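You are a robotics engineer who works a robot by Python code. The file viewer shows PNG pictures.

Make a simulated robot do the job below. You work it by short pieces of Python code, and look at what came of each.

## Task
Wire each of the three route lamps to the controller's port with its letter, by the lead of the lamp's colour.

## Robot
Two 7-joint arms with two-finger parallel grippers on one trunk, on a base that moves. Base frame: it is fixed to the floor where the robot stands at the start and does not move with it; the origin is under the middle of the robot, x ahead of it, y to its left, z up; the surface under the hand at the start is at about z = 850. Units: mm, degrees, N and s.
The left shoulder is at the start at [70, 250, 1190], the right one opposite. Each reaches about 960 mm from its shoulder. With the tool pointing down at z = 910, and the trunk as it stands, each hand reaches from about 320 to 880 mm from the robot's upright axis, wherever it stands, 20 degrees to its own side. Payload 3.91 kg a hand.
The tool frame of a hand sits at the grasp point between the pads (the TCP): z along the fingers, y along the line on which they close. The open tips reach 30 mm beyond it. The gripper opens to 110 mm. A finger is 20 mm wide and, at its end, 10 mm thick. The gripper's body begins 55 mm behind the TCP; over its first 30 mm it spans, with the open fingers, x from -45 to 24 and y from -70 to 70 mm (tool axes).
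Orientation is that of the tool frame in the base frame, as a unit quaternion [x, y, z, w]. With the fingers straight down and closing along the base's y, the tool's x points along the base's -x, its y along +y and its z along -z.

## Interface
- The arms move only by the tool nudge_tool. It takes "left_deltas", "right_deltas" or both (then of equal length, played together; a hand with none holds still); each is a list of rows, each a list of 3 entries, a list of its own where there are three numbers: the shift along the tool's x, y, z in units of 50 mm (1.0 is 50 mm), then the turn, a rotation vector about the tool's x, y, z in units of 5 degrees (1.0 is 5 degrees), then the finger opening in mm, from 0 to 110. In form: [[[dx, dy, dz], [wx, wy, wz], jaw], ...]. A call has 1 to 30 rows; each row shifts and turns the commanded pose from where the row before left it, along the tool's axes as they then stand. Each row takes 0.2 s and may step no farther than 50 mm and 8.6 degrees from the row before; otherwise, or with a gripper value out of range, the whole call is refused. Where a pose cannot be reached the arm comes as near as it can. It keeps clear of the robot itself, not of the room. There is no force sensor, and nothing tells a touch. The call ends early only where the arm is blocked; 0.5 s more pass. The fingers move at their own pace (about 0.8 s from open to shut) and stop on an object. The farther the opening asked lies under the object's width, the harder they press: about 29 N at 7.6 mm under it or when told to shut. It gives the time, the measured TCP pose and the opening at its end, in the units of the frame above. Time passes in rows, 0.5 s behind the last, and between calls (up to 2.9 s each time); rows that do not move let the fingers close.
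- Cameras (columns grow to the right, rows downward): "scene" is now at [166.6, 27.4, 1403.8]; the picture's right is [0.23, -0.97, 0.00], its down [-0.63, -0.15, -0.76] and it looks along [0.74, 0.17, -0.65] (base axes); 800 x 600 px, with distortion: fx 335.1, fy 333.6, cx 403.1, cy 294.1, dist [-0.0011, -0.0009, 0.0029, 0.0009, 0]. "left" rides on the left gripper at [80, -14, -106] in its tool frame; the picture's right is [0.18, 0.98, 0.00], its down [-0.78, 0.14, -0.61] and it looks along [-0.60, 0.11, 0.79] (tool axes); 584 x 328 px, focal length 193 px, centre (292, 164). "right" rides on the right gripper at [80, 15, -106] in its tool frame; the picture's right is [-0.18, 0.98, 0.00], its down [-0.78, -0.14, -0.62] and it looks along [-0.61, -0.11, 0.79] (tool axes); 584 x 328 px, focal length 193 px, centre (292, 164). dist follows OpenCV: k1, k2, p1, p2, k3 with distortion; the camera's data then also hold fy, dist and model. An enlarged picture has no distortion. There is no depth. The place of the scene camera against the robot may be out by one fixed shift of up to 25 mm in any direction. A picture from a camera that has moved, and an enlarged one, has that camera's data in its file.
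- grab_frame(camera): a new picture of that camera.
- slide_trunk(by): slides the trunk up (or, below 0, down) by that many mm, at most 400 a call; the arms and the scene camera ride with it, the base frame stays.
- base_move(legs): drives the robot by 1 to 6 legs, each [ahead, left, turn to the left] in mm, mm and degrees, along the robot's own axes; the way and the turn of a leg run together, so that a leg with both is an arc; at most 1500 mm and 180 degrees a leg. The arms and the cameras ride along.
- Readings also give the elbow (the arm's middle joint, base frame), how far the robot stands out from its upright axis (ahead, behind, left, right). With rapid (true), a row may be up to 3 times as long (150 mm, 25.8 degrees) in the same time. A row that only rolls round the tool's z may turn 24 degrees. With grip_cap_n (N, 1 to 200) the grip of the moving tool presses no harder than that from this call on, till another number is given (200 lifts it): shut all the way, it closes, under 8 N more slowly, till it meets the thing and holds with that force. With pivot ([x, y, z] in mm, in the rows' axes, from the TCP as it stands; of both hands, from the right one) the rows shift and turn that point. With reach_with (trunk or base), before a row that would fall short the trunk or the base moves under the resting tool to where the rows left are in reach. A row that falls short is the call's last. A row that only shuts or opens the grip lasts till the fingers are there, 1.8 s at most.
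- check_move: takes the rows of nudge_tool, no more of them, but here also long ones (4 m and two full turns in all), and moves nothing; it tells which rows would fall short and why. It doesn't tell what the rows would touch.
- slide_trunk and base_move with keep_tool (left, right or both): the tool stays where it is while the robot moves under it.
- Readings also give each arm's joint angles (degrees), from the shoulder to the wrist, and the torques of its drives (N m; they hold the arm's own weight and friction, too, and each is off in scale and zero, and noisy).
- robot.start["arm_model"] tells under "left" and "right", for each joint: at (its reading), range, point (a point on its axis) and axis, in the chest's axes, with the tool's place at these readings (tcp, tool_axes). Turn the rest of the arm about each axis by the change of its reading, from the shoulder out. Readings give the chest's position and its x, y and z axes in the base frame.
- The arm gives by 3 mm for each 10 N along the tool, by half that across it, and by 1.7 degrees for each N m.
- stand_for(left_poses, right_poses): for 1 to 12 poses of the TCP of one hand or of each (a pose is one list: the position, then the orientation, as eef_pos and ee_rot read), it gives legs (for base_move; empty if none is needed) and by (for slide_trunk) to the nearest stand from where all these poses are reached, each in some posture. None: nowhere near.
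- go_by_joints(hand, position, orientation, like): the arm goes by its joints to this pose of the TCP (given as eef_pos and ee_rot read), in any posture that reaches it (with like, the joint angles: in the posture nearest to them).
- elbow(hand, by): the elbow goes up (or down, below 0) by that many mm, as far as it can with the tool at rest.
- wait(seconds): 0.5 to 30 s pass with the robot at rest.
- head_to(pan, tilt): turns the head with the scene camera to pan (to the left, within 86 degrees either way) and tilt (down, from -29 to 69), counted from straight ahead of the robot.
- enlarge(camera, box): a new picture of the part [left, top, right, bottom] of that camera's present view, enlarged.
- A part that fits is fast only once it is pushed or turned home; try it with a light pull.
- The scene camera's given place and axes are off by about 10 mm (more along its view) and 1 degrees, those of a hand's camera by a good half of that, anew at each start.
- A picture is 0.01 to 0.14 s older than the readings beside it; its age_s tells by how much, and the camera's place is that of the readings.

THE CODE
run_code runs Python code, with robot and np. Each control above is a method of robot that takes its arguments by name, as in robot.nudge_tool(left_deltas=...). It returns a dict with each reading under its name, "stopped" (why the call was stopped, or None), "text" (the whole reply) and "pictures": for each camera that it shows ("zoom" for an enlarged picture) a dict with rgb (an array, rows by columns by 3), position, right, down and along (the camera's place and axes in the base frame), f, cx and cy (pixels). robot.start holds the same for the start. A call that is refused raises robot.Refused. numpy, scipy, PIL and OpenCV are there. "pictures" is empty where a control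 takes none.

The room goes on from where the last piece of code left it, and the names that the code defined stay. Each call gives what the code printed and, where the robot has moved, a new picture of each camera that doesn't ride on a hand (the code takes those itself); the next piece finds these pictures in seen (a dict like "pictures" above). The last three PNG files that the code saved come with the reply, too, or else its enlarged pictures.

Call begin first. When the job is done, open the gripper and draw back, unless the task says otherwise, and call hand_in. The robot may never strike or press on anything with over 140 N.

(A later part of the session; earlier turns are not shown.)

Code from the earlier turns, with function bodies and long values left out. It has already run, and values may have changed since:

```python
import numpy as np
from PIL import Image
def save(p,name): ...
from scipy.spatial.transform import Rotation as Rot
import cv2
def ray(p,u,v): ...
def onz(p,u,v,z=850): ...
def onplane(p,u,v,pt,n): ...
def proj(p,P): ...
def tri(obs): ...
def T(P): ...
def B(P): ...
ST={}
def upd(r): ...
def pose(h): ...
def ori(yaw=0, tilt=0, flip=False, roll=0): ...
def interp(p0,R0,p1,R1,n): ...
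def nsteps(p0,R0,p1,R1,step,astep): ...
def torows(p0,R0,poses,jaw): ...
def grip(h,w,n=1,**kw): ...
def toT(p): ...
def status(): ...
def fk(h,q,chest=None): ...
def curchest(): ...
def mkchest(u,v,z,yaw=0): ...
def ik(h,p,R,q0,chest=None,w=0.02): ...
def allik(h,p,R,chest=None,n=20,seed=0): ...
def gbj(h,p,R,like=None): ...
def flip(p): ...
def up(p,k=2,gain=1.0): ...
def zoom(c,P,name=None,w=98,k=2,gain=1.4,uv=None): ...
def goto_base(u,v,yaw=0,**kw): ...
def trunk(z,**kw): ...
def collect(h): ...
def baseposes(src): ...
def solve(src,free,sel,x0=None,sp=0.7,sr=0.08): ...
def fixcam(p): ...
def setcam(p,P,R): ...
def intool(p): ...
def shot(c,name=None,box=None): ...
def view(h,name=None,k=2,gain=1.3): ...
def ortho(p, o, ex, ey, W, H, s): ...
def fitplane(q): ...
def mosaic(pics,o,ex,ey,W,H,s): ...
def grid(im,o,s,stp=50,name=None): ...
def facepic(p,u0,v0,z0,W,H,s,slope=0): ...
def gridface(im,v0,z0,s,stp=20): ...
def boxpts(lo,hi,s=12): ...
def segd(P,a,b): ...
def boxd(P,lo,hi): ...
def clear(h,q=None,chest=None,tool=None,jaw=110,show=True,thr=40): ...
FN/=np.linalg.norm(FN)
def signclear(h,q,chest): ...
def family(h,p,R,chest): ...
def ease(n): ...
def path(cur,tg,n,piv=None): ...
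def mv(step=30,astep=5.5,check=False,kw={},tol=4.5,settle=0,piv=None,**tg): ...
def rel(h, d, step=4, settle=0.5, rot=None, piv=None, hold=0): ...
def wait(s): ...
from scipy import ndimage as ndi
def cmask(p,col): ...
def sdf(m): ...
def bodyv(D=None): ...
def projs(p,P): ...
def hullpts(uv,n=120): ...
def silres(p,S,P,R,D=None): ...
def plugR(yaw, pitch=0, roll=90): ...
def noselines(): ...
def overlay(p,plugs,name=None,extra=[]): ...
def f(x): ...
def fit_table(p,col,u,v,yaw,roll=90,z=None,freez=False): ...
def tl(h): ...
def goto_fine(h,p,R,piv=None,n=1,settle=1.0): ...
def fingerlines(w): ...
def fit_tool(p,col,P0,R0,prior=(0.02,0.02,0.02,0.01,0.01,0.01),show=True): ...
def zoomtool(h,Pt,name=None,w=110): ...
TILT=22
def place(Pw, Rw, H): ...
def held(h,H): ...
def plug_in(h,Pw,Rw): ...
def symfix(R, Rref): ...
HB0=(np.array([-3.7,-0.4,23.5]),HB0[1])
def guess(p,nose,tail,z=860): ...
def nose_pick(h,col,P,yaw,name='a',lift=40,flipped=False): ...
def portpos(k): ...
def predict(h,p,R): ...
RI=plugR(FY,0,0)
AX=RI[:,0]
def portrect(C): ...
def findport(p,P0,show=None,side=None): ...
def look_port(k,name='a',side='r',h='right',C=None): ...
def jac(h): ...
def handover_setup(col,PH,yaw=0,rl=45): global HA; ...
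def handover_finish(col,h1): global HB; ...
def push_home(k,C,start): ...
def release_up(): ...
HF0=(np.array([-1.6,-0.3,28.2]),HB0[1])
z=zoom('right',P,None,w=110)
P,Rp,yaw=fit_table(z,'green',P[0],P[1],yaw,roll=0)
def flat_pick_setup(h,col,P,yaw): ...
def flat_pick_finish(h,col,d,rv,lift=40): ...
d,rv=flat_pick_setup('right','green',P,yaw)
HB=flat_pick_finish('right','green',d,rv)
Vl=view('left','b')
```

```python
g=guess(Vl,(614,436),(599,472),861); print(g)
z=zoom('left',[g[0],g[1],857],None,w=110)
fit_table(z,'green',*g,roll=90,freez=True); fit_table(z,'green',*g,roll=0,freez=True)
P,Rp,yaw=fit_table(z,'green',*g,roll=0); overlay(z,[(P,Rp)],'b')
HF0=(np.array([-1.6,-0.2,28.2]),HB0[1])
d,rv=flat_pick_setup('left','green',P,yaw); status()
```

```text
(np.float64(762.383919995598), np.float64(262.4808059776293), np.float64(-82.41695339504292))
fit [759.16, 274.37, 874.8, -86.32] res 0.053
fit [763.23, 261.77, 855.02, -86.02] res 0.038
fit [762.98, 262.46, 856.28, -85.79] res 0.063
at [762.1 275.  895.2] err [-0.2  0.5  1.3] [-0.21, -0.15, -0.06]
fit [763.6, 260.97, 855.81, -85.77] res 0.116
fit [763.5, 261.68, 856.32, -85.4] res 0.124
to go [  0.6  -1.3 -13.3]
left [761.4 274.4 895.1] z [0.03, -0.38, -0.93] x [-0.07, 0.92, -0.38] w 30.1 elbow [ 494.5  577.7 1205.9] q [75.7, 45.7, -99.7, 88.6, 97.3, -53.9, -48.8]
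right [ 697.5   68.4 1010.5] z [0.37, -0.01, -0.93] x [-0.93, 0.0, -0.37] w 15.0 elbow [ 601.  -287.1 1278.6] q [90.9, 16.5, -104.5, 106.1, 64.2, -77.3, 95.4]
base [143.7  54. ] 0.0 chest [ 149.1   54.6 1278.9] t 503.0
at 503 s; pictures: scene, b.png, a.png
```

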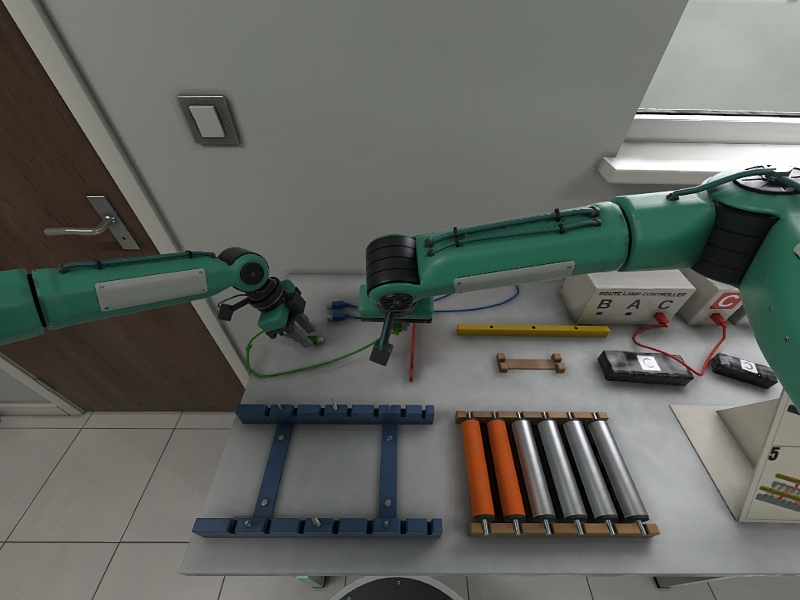

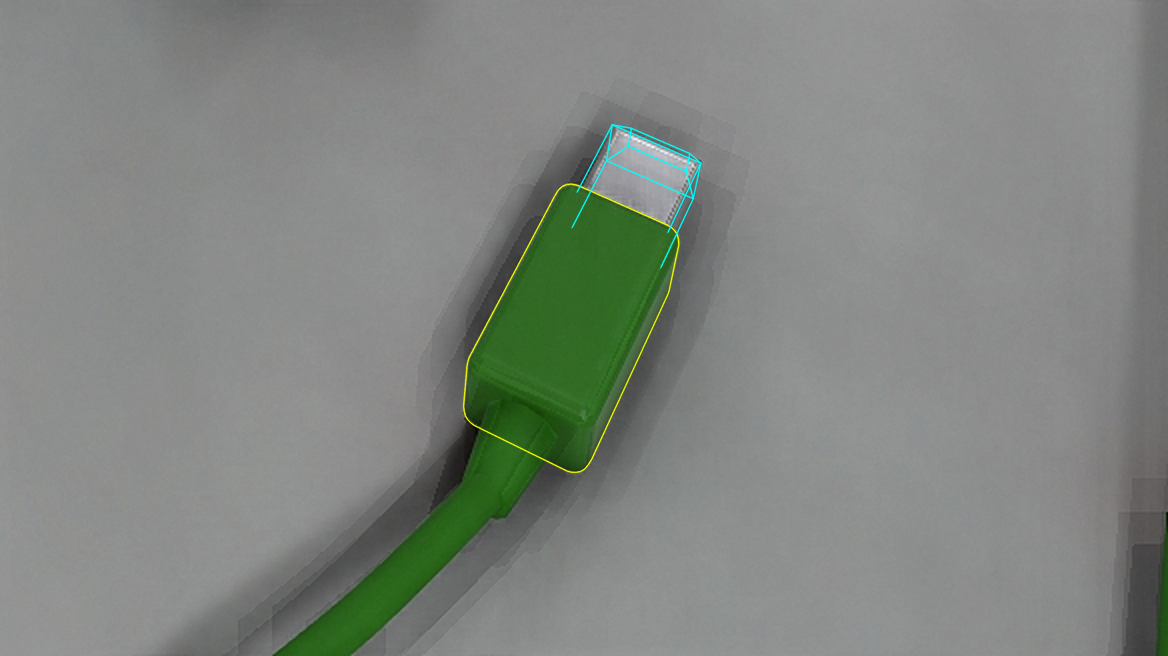

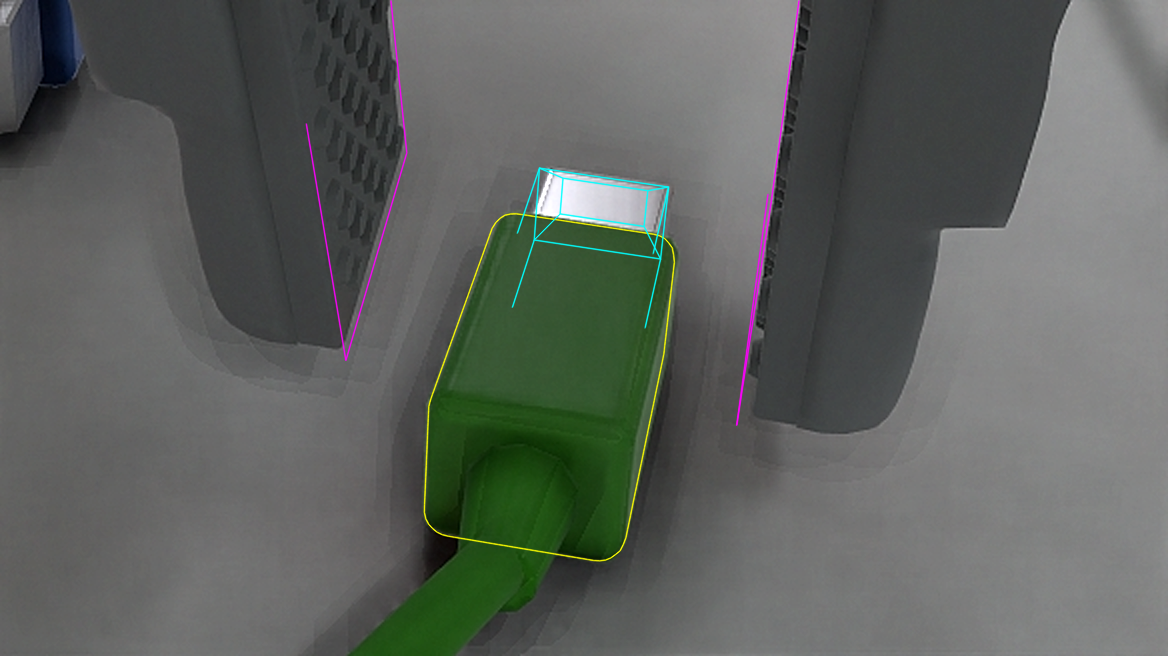

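```python
HL=flat_pick_finish('left','green',d,rv); print(HL[0])
mv(left=([790,320,1080],ori(-40,TILT)),right=([770,80,1130],ori(0,TILT)),step=12)
mv(left=([780,340,1200],ori(0,TILT)),right=([770,60,1200],ori(0,TILT)),step=12)
trunk(1460); wait(1); status()
```

```text
[762.4 274.5 881.2] [22.93, 2.15, 9.82, 1.13, 0.08, 0.32, 0.06]
in tool [-2.57, -0.26, 29.18] drot [-1.3, -0.6, 0.2] res 0.165
width 15.0
in tool [-2.01, 0.26, 28.46] drot [-1.0, -0.5, -1.9] res 0.17
[-2.  -0.3 28.5]
left [ 781.3  340.2 1378. ] z [0.38, -0.0, -0.93] x [-0.93, 0.0, -0.38] w 15.0 elbow [ 457.1  612.4 1525.4] q [104.4, 53.4, -94.3, 104.9, 82.6, -80.9, 52.0]
right [ 770.2   60.9 1377.1] z [0.37, -0.0, -0.93] x [-0.93, -0.0, -0.37] w 15.0 elbow [ 591.7 -296.8 1549.4] q [103.4, 17.6, -92.8, 94.6, 81.2, -85.4, 77.7]
base [143.7  54. ] 0.0 chest [ 148.    54.6 1460.5] t 518.5
at 519 s; pictures: scene, b.png
```

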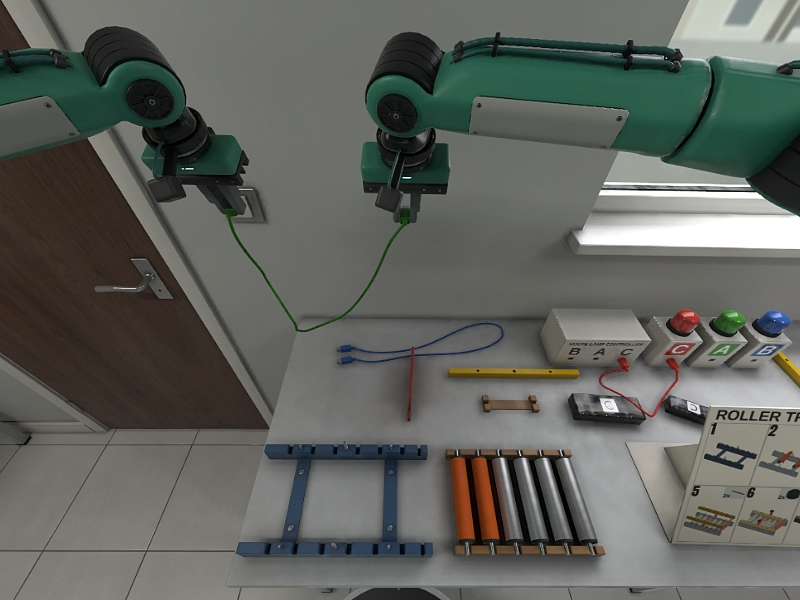

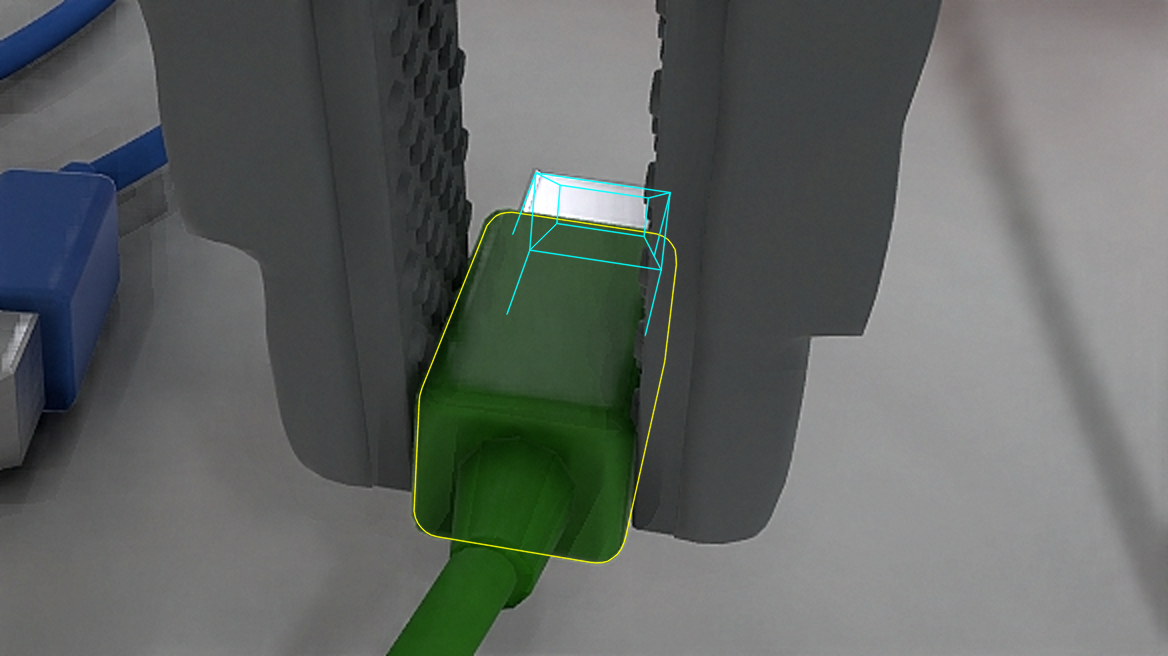

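```python
mv(left=([745,110,1380],ori(0,TILT)),right=([745,-220,1380],ori(0,TILT)),step=15)
goto_base(185,-480); wait(1.5); status(); clear('left'); clear('right')
preR,RpR=place(portpos('lA')-AX*43,RI,HB); preL,RpL=place(portpos('cA')-AX*43,RI,HL); print(preR,preL)
for z_ in(1200,1100,1040,980,915): print(z_,predict('right',[preR[0],preR[1],z_],RpR),predict('left',[preL[0],preL[1],z_],RpL))
```

```text
left [ 787.7 -429.6 1381.3] z [0.38, 0.0, -0.93] x [-0.93, 0.0, -0.38] w 15.0 elbow [ 605.8  -69.9 1554.8] q [105.0, 26.7, -93.2, 104.4, 81.9, -85.2, 77.9]
right [ 789.3 -757.2 1380.3] z [0.37, -0.0, -0.93] x [-0.93, 0.0, -0.37] w 15.0 elbow [  491.3 -1050.4  1521.5] q [104.5, 55.7, -92.8, 111.5, 82.5, -83.2, 56.6]
base [ 184.5 -483. ] 0.0 chest [ 190.6 -484.1 1459.9] t 528.7
left clear {}
right clear {}
[ 792.9 -775.   915.8] [ 785.4 -460.   915.9]
1200 {} {}
1100 {} {}
1040 {} {'sign-cam': 35}
980 {'lamps-fing': 35} {'ctrl-fing': 34}
915 {'sign-fore': 20, 'lamps-body': 34, 'lamps-fing': 34} {'ctrl-body': 33, 'ctrl-fing': 34, 'rail-fing': 33, 'blk-fing': 38}
at 529 s; pictures: scene
```

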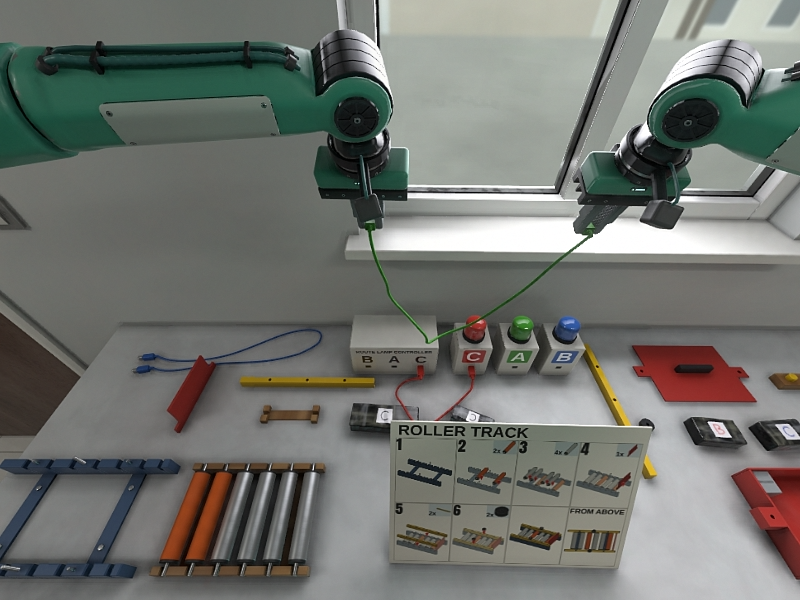

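```python
mv(left=([775,-450,1200],RpL),right=([780,preR[1],1200],RpR),step=15,settle=0.5); view('right','a')
upd(robot.elbow(hand='right',by=30))
mv(left=([preL[0]+5,-450,1100],RpL),right=([preR[0],preR[1],1080],RpR),step=12,settle=0.5); clear('right',jaw=16); clear('left',jaw=16); view('right','b')
print(predict('right',preR,RpR)); status()
```

```text
right clear {}
left clear {}
{'sign-fore': 31, 'lamps-body': 34, 'lamps-fing': 34}
left [ 790.4 -451.9 1099.6] z [0.37, 0.01, -0.93] x [-0.93, -0.03, -0.37] w 15.0 elbow [ 631.2 -113.  1402.3] q [80.6, 20.2, -107.0, 96.4, 55.0, -69.0, 88.9]
right [ 792.2 -774.  1078.7] z [0.38, 0.01, -0.93] x [-0.93, -0.02, -0.38] w 15.0 elbow [  516.1 -1037.2  1426.1] q [82.1, 52.1, -112.3, 103.6, 54.7, -52.5, 66.4]
base [ 184.5 -483. ] 0.0 chest [ 191.5 -484.6 1469.9] t 536.4
at 536 s; pictures: scene, a.png, b.png
```

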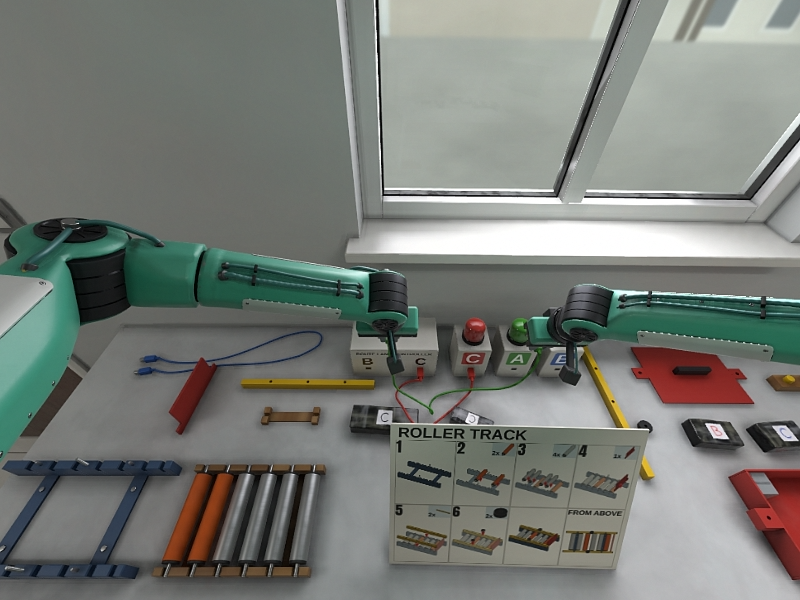

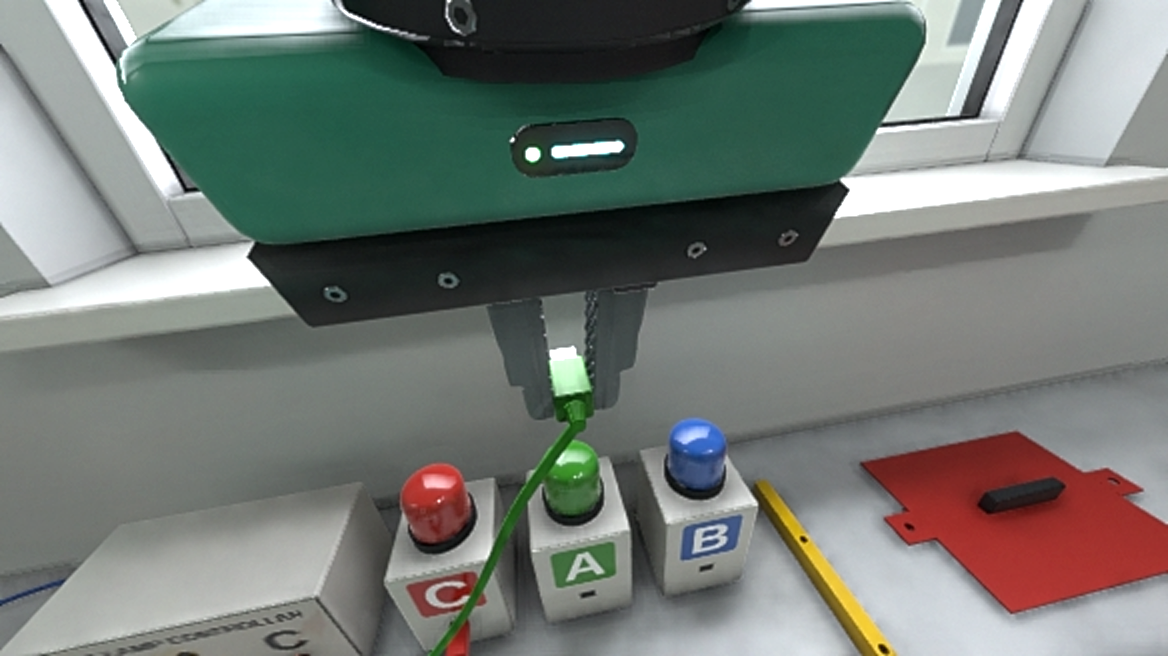

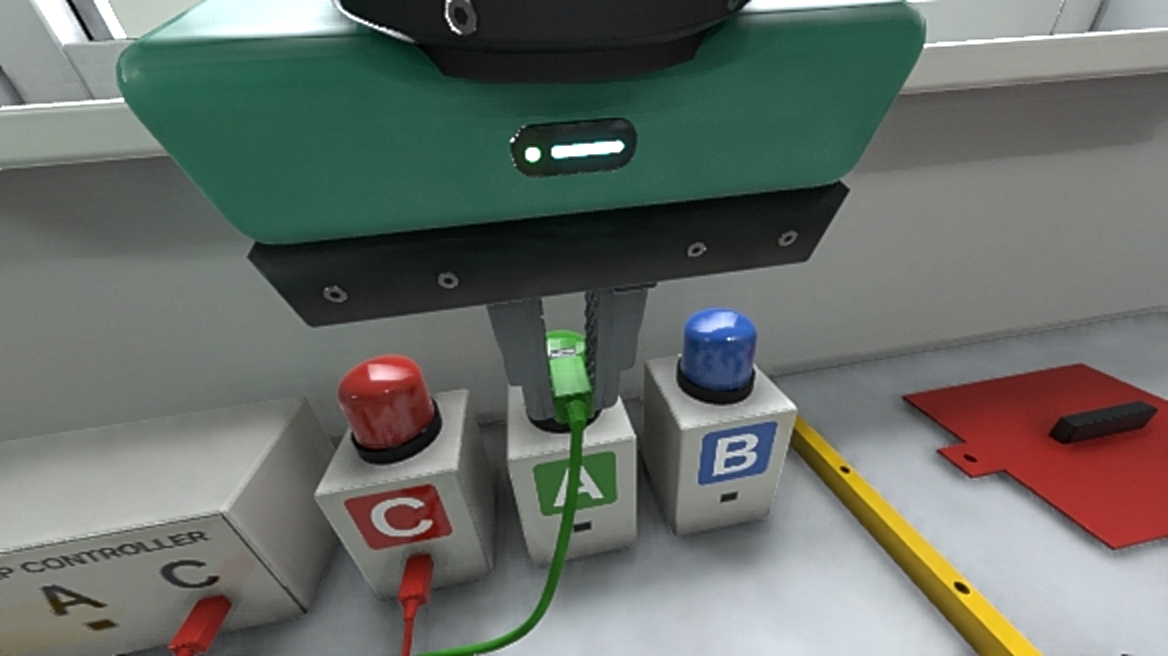

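```python
upd(robot.elbow(hand='right',by=15))
mv(right=([preR[0],preR[1],985],RpR),step=12); clear('right',jaw=16); print(predict('right',preR,RpR))
mv(right=(preR,RpR),step=10,settle=1.5); clear('right',jaw=16)
d,C=look_port('lA','a'); view('right','b'); print(ST['right_joint torques']); status()
```

```text
right clear {'lamps-fing': 38}
{'sign-fore': 33, 'lamps-body': 34, 'lamps-fing': 34}
right clear {'sign-fore': 32, 'lamps-body': 37, 'lamps-fing': 37}
port [848.17, -774.27, 890.49] size 12.42 9.08
tip-port [-14.46, -1.46, 0.7] ypr [0.8 0.1 0.1] w 15.0
[20.26, 4.93, 6.95, 1.62, -0.14, 0.16, 0.12]
left [ 790.3 -451.8 1099.7] z [0.37, 0.01, -0.93] x [-0.93, -0.03, -0.37] w 15.0 elbow [ 630.6 -110.3 1397.4] q [81.1, 20.3, -106.7, 96.8, 55.4, -69.4, 88.8]
right [ 794.7 -776.2  916.5] z [0.37, 0.01, -0.93] x [-0.93, -0.01, -0.37] w 15.0 elbow [ 540.8 -987.2 1342.5] q [68.5, 42.2, -116.5, 85.6, 44.4, -38.9, 73.8]
base [ 184.5 -483. ] 0.0 chest [ 190.7 -485.1 1462.8] t 542.3
at 542 s; pictures: scene, a.png, b.png
```

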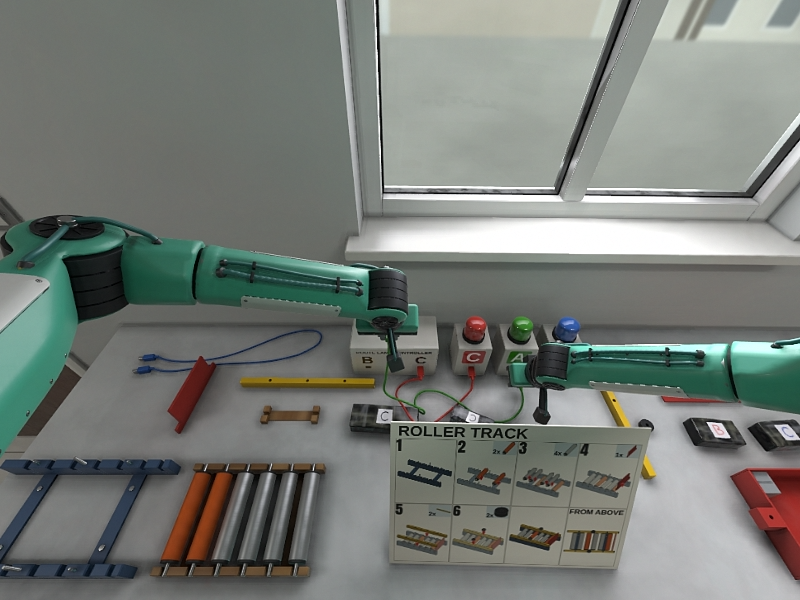

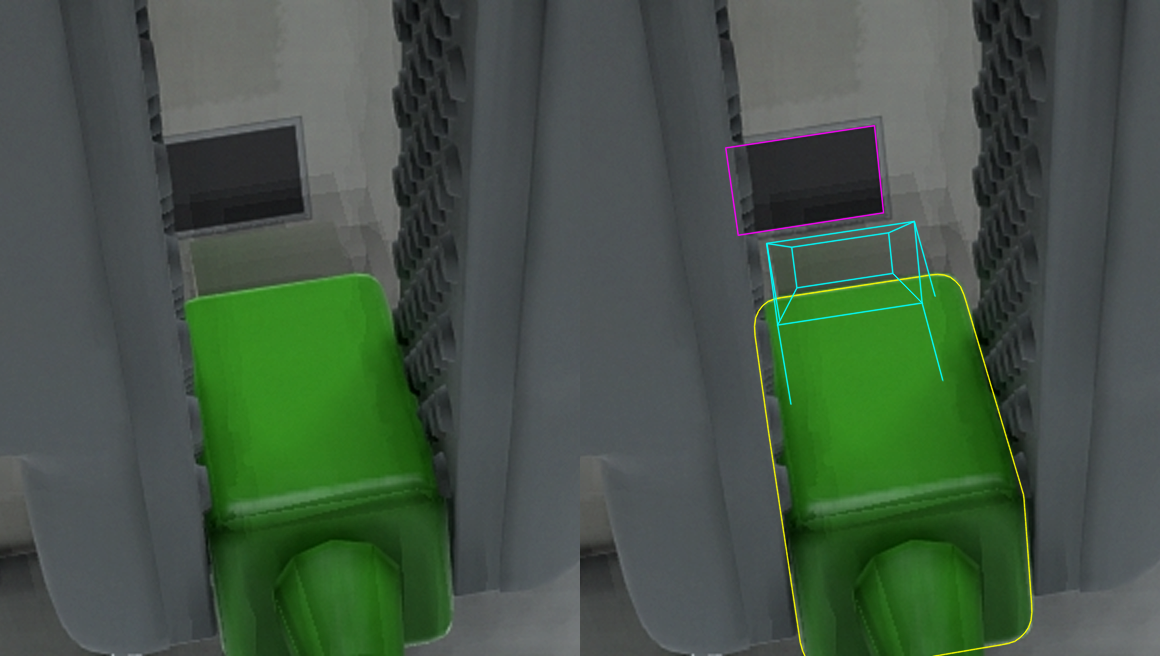

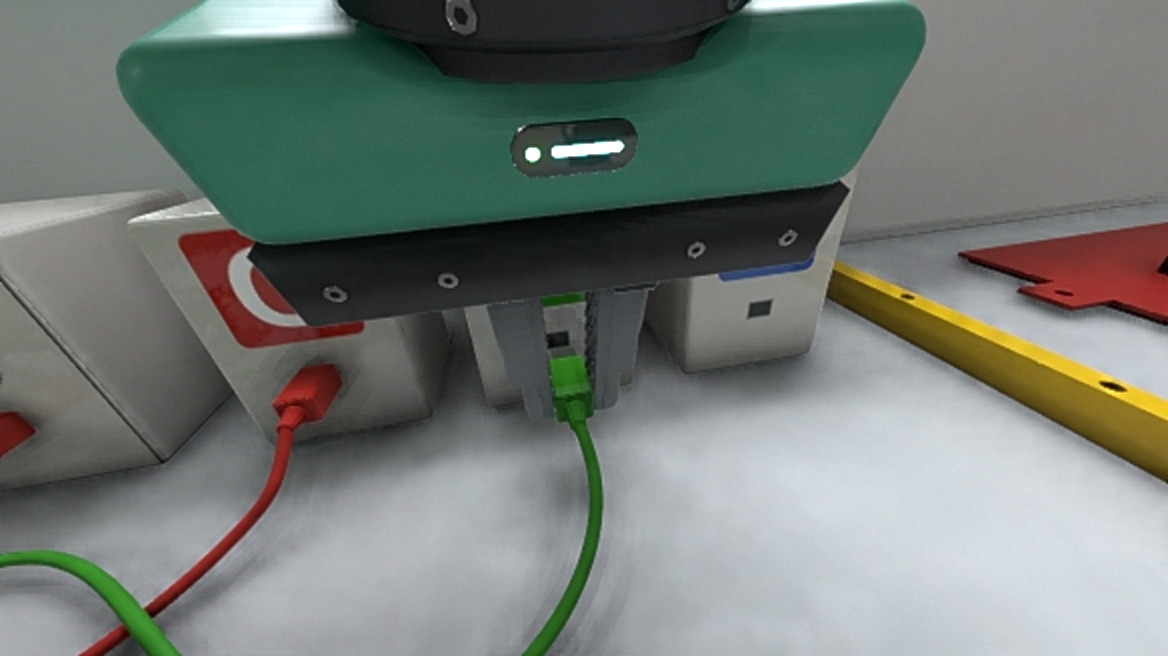

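```python
rel('right',RI@(np.array([-4.5,0,0])-d),rot=[0,0,0.4],piv=HB[0],settle=1)
d,C=look_port('lA','a')
```

```text
port [848.18, -774.35, 890.07] size 12.83 5.25
tip-port [-5.39, 0.56, -0.18] ypr [ 1.3  0.2 -0.4] w 15.0
at 544 s; pictures: scene, a.png
```

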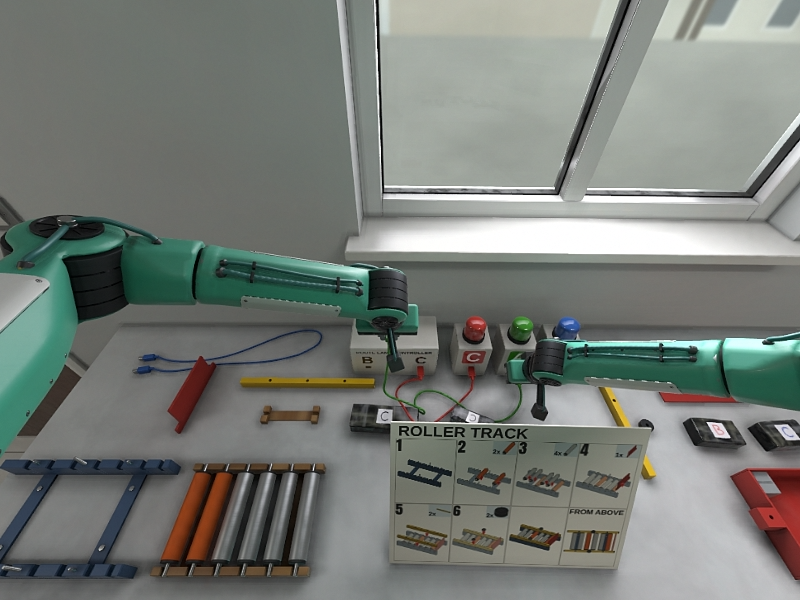

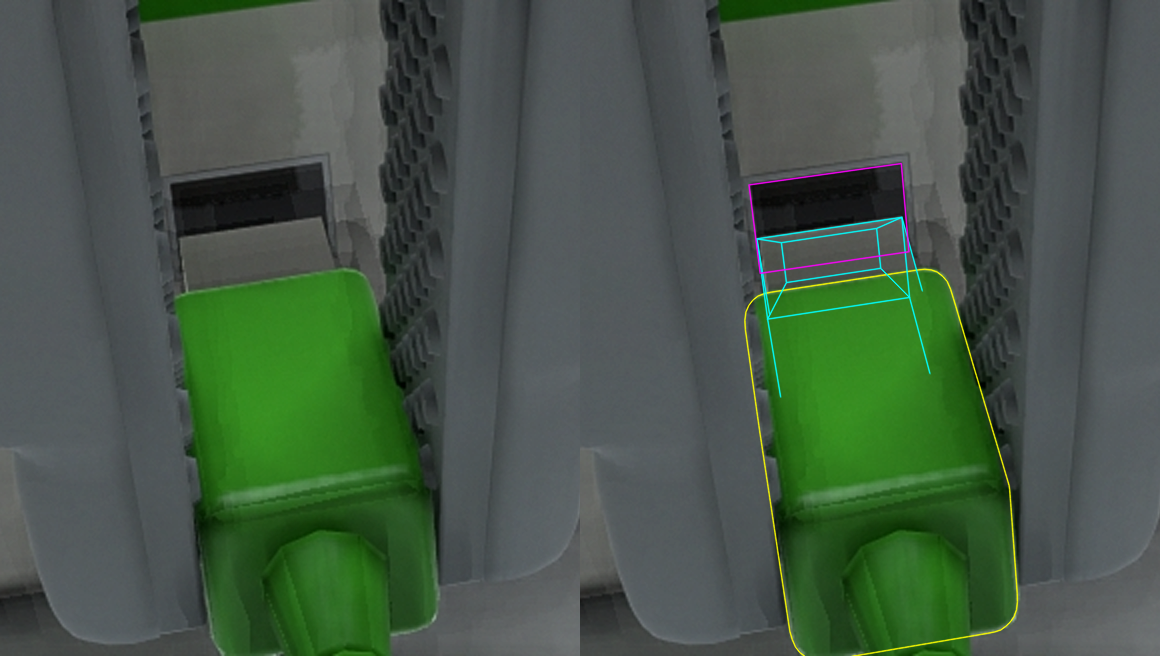

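```python
rel('right',RI@np.array([3,-0.4,0.1]),settle=0.5)
rel('right',RI@np.array([7.5,0,0]),step=1.5,settle=0.7)
d,_=look_port('lA','a',C=C); print(ST['right_joint torques'])
```

```text
tip-port [4.45, -0.08, -0.84] ypr [ 1.3  0.4 -0.4] w 15.0
[23.69, 4.06, 8.64, 0.62, -0.55, 0.35, 0.02]
at 548 s; pictures: scene, a.png
```

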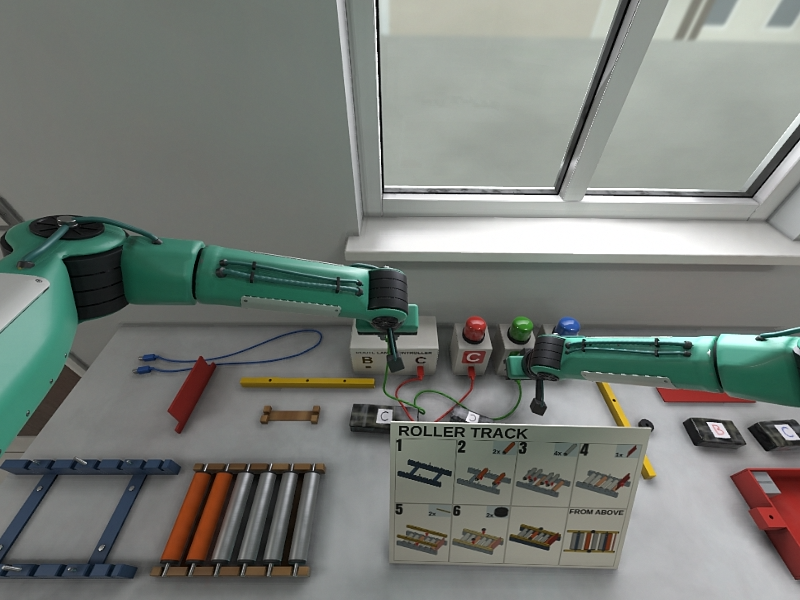

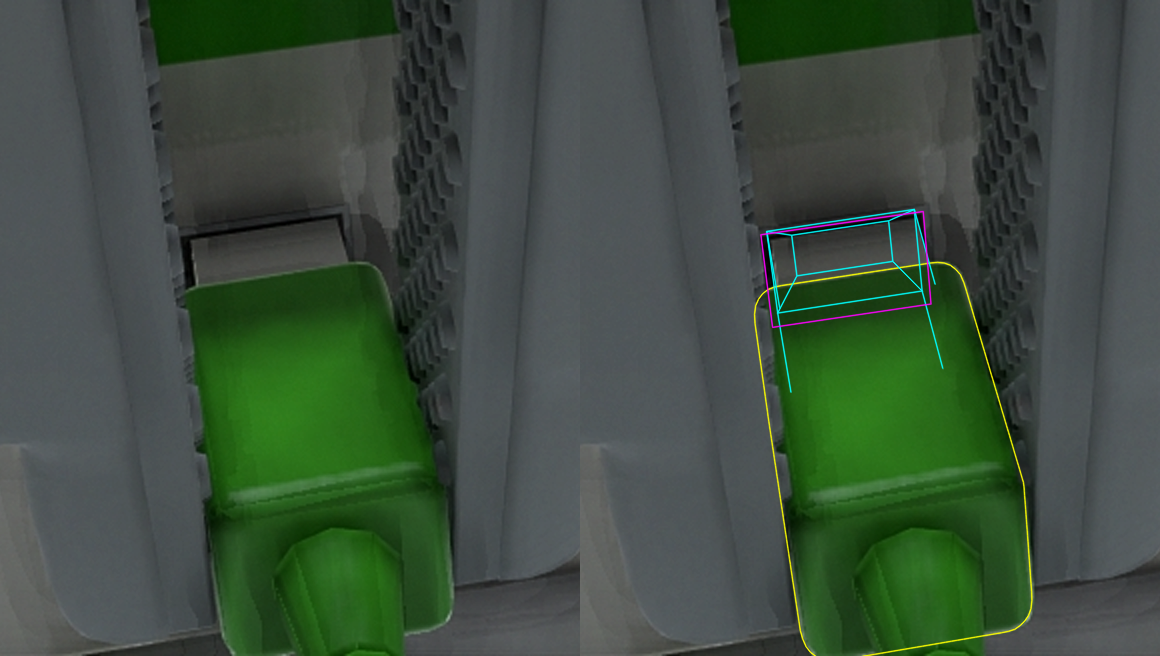

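```python
push_home('lA',C,5.0)
```

```text
tip-port [7.88, -0.28, 0.17] ypr [ 1.3  0.5 -0.4] w 15.0
 cmd 10.0 [24.24, 4.24, 8.46, -0.38, -0.75, 0.56, 0.0]
tip-port [10.17, 0.35, -0.06] ypr [ 1.3  0.7 -0.4] w 15.0
 cmd 14.0 [27.95, 3.48, 10.19, -1.89, -1.26, 1.06, -0.04]
tip-port [14.41, 0.48, -0.71] ypr [ 1.3  0.6 -0.3] w 15.0
 cmd 17.0 [26.47, 4.02, 9.5, -0.59, -1.16, 0.8, 0.02]
tip-port [14.42, 0.1, -1.1] ypr [ 1.3  0.8 -0.3] w 15.0
 cmd 20.0 [28.2, 3.43, 10.53, -1.95, -1.43, 1.34, -0.06]
tip-port [14.37, -0.08, -1.15] ypr [ 1.2  1.  -0.5] w 15.0
 cmd 22.5 [30.93, 3.13, 11.4, -3.51, -1.85, 1.69, 0.05]
tip-port [13.69, -0.06, -1.46] ypr [ 1.3 -0.2 -0.4] w 15.0
 pull [18.64, 3.84, 5.35, 3.11, 0.28, -0.06, -0.01]
at 559 s; pictures: scene, a.png, b.png
```

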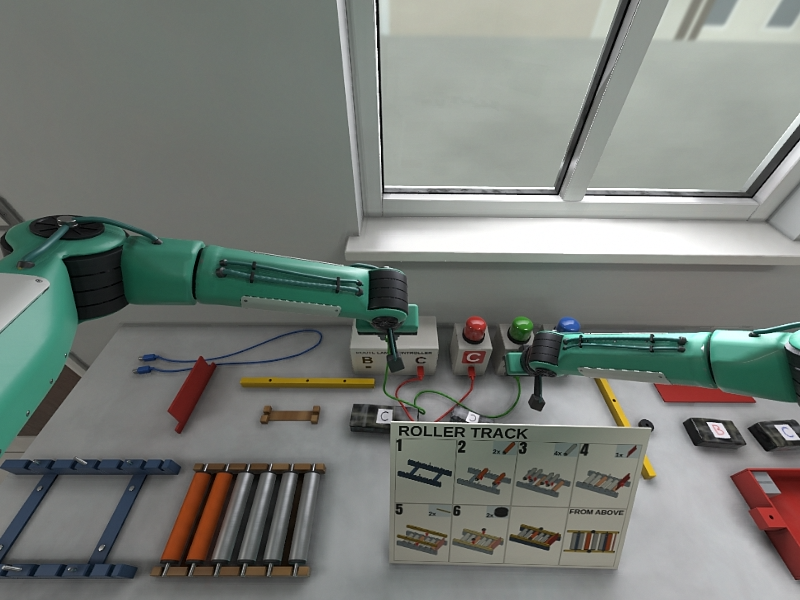

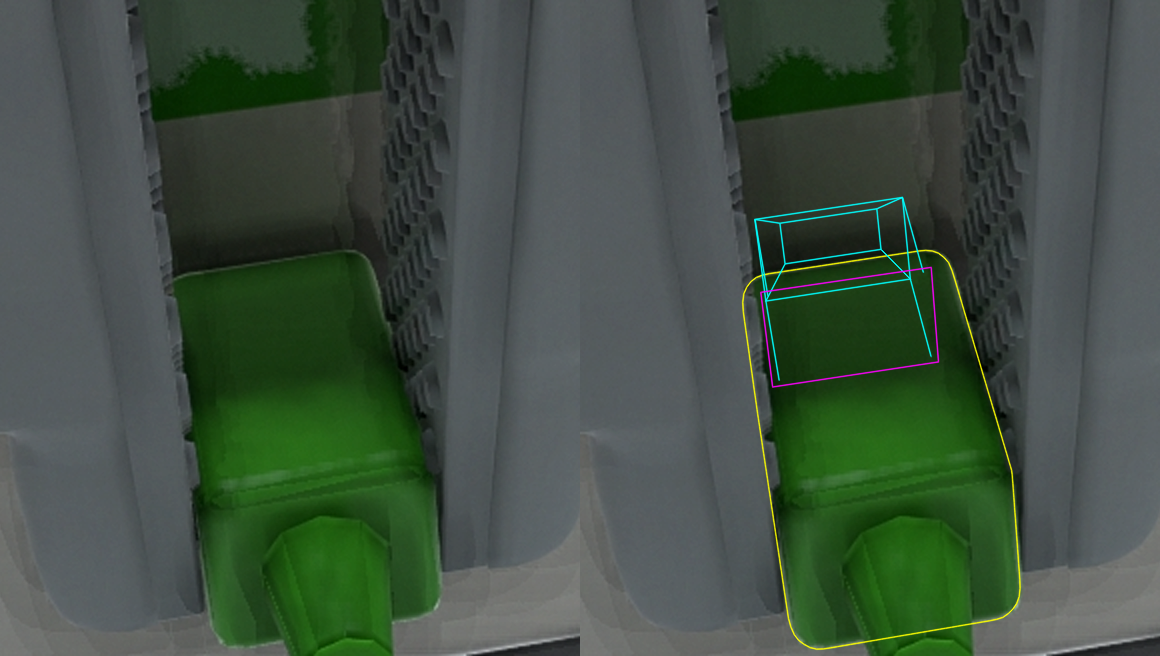

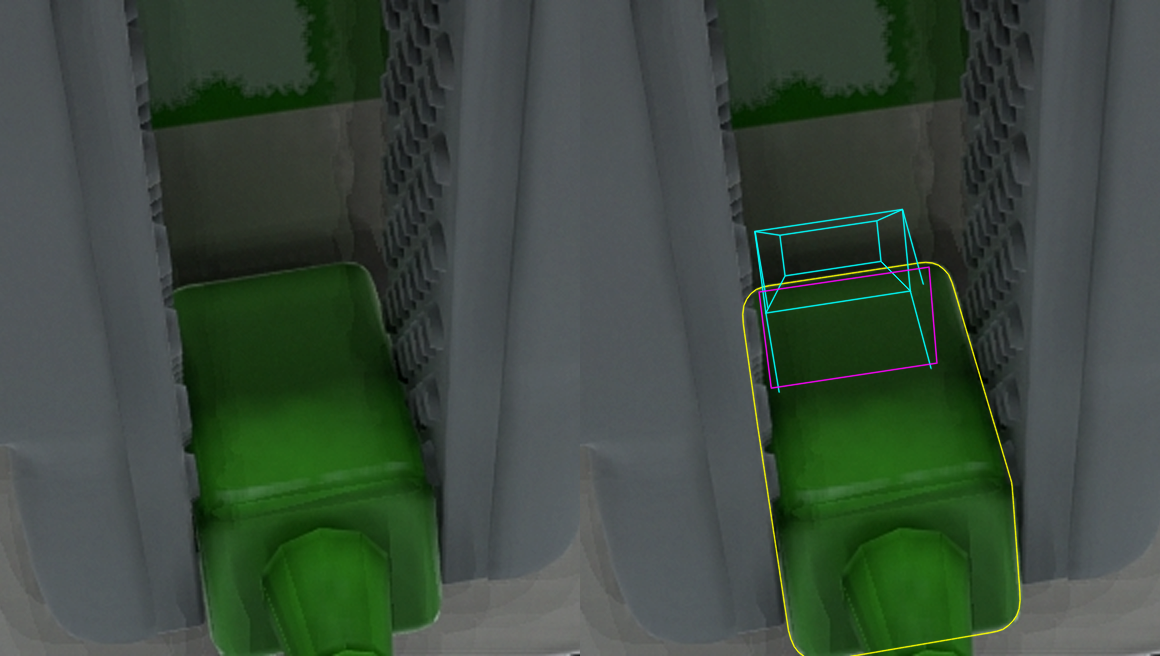

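```python
release_up(); view('right','c')
tp,_=pose('right'); mv(right=([tp[0],tp[1],1200],None),step=25)
mv(right=([760,-780,1280],ori(0,5)),step=25)
def findport(p,P0,show=None,side=None):
    s=12; o=P0+np.array([-FN[1],FN[0],0])*14+[0,0,11]; ex=np.array([FN[1],-FN[0],0]); ey=np.array([0,0,-1.])
    im=ortho(p,o,ex,ey,28*s,22*s,s); g=cv2.GaussianBlur(im.astype(np.float32).mean(2),(0,0),1.0)
    x0,x1=(10,14) if side=='l' else (13,17)
    c=np.median(g[8*s:10*s,x0*s:x1*s]); bg=np.median(g[1*s:3*s,x0*s:x1*s])
    m=g<c+(bg-c)*0.40; lab,n=ndi.label(m); m=lab==lab[9*s,(x0+2)*s]
    top=np.median([np.where(m[:,x])[0].min() for x in range(x0*s,x1*s)])-.5; bot=np.median([np.where(m[:,x])[0].max() for x in range(x0*s,x1*s)])+.5
    rr=range(int(top+1*s),int(top+3.0*s))
    le=np.median([np.where(m[y])[0].min() for y in rr])-.5; ri=np.median([np.where(m[y])[0].max() for y in rr])+.5
    xc={None:(le+ri)/2/s,'r':ri/s-6.52,'l':le/s+6.52}[side]; yc=(top+bot)/2/s if side is None else top/s+4.52
    C=o+ex*xc+ey*yc
    print('port',np.round(C,2).tolist(),'size',round((ri-le)/s,2),round((bot-top)/s,2))
    return C
def look_port(k,name='a',h='right',C=None):
    H=HB if h=='right' else HL
    z=zoomtool(h,H[0]+[-14,0,3],w=98); tp,tR=z['tool']; Pw,Rw=tp+tR@H[0],tR@H[1]
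    if C is None: C=findport(z,portpos(k),side=h[0])
    d=RI.T@(Pw+Rw[:,0]*27.1-C); print('tip-port',np.round(d,2).tolist(),'ypr',Rot.from_matrix(Rw).as_euler('ZYX',degrees=True),'w',ST[h+'_width'])
    if name: 
        im=overlay(z,[(Pw,Rw)],None,[portrect(C)]); Image.fromarray(np.hstack([z['rgb'][:,300:880],im[:,300:880]])).save(name+'.png')
    return d,C
def push_home(k,C,start,h='right'):
    cmd=start; ds=[]
    for st in (5,4,3,3,2.5,2):
        rel(h,RI@np.array([st,0,0]),step=1.5,settle=0.6); cmd+=st
        d,_=look_port(k,'a',h,C=C); print(' cmd',round(cmd,1),ST[h+'_joint torques']); ds.append(d[0])
        if cmd-d[0]>5.5 and d[0]>12.6 and ds[-2]>12.6: break
    home=np.mean(ds[-2:]); back=cmd-home
    rel(h,RI@np.array([-(back+2.5),0,0]),step=2,settle=0.7); d,_=look_port(k,'b',h,C=C); print(' pull',ST[h+'_joint torques'])
    rel(h,RI@np.array([6.5,0,0]),step=2,settle=0.5); rel(h,RI@np.array([-3.5,0,0]),step=2,settle=0.5)
def release_up(h='right'):
    grip(h,34,2)
    tp,tR=pose(h); rel(h,-tR[:,2]*20+[0,0,10],step=6,settle=0)
    rel(h,[-10,0,45],step=10,settle=1); clear(h,jaw=36)
mv(left=([preL[0]+5,preL[1],990],RpL),step=12); clear('left',jaw=16); print(predict('left',preL,RpL))
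mv(left=(preL,RpL),step=10,settle=1.5); clear('left',jaw=16)
d,C=look_port('cA','a','left'); view('left','b'); print(ST['left_joint torques'])
```

```text
right clear {'lamps-body': 39, 'lamps-fing': 23}
left clear {'ctrl-fing': 33}
{'ctrl-body': 34, 'ctrl-fing': 34, 'rail-fing': 33, 'blk-fing': 38}
left clear {'ctrl-body': 36, 'ctrl-fing': 35, 'rail-fing': 37, 'blk-fing': 39}
port [840.96, -459.14, 889.99] size 18.88 13.92
tip-port [-15.45, -0.17, 0.82] ypr [ 1.5 -0.   0.2] w 15.0
[24.73, -1.4, 8.89, 2.25, -0.35, -0.02, 0.05]
at 573 s; pictures: scene, c.png, a.png, b.png
```

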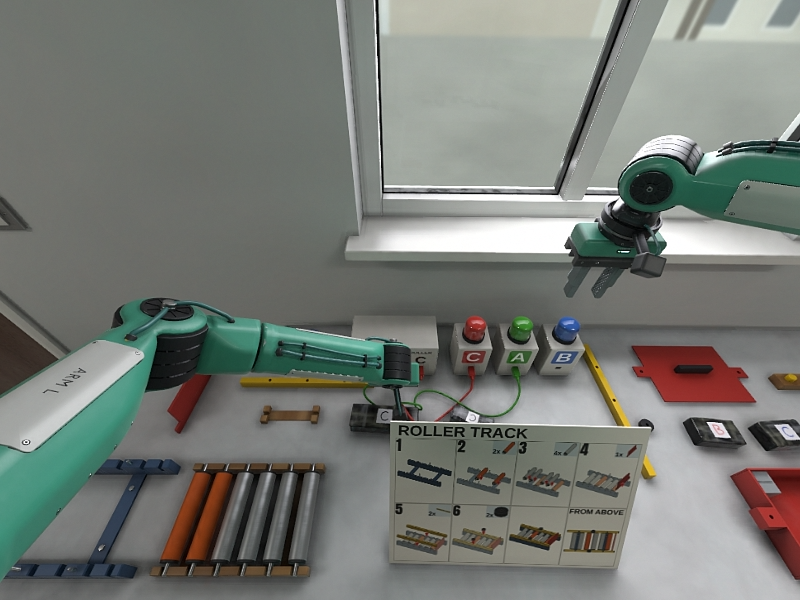

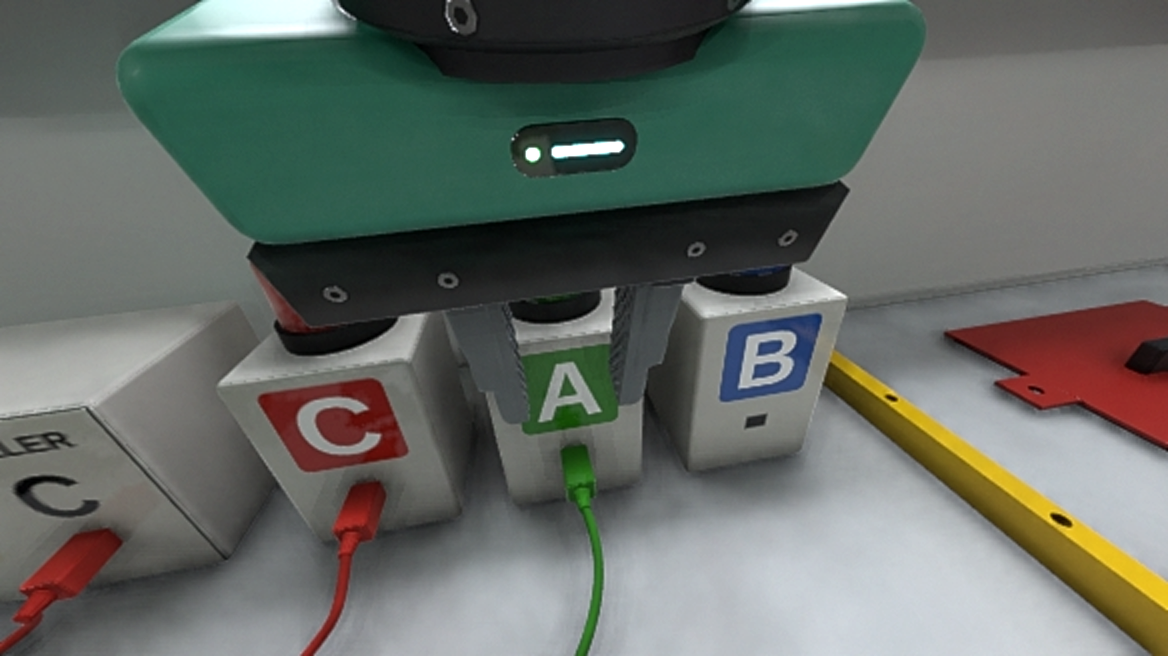

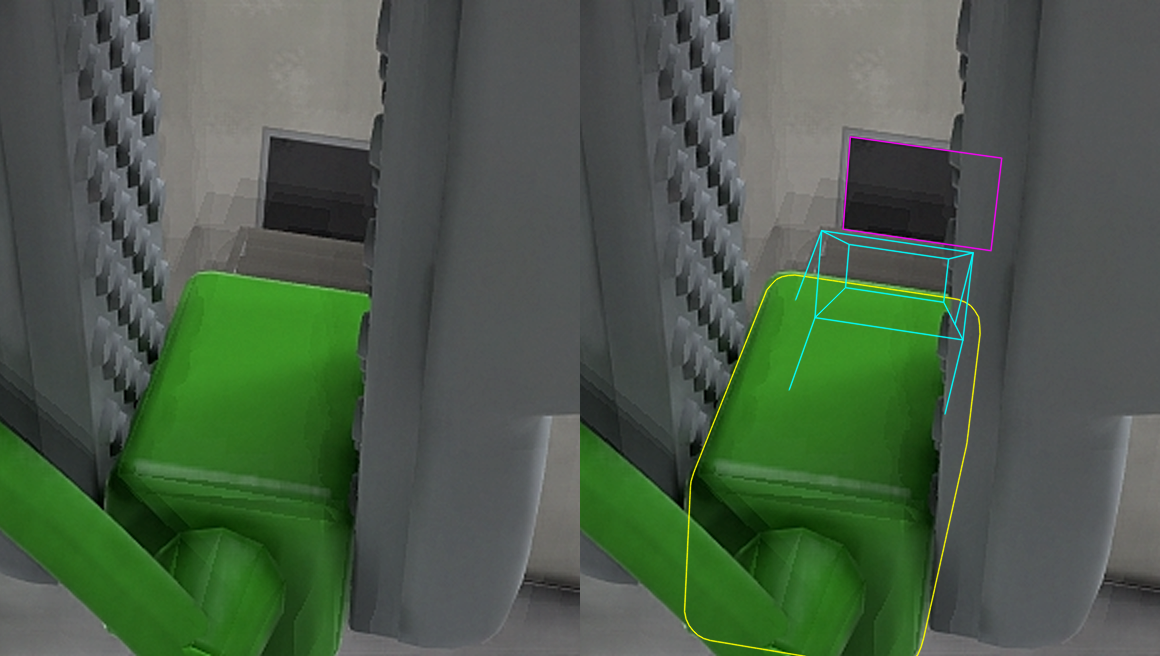

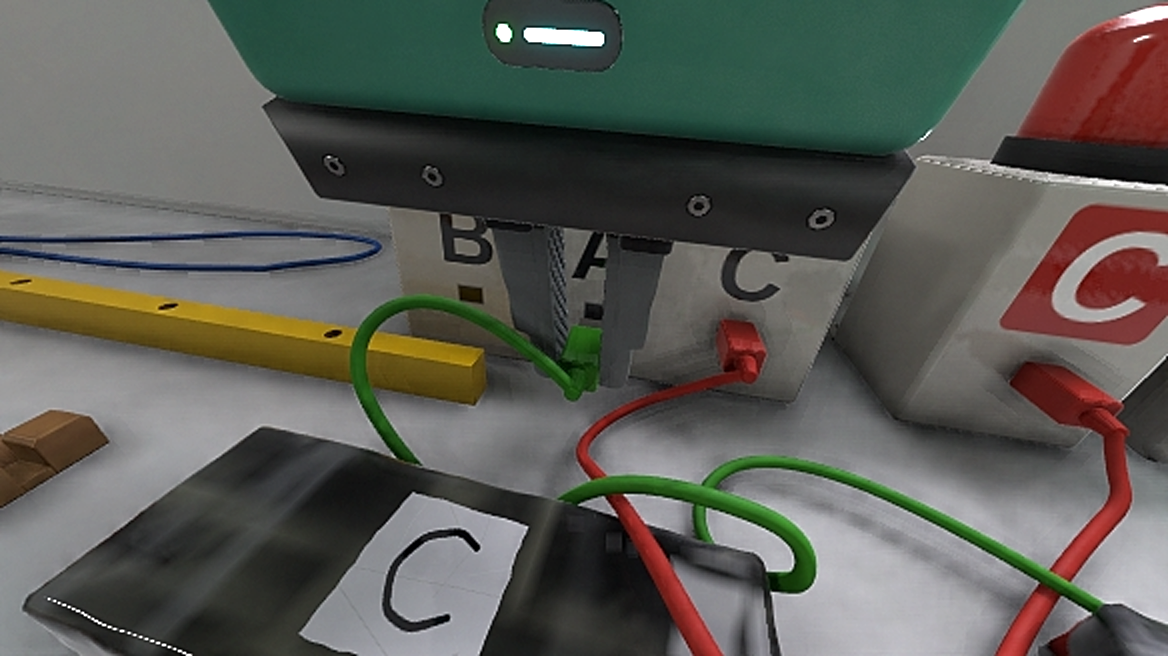

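```python
HL=(HL[0]+HL[1]@np.array([0,0.1,0.3]),HL[1])
d=d+[0,0.1,0.3]
rel('left',RI@(np.array([-4.5,0,0])-d),settle=1)
d,C=look_port('cA','a','left')
```

```text
port [840.96, -459.06, 889.57] size 9.92 4.08
tip-port [-5.19, 0.03, 0.25] ypr [ 1.6 -0.   0.2] w 15.0
at 575 s; pictures: scene, a.png
```

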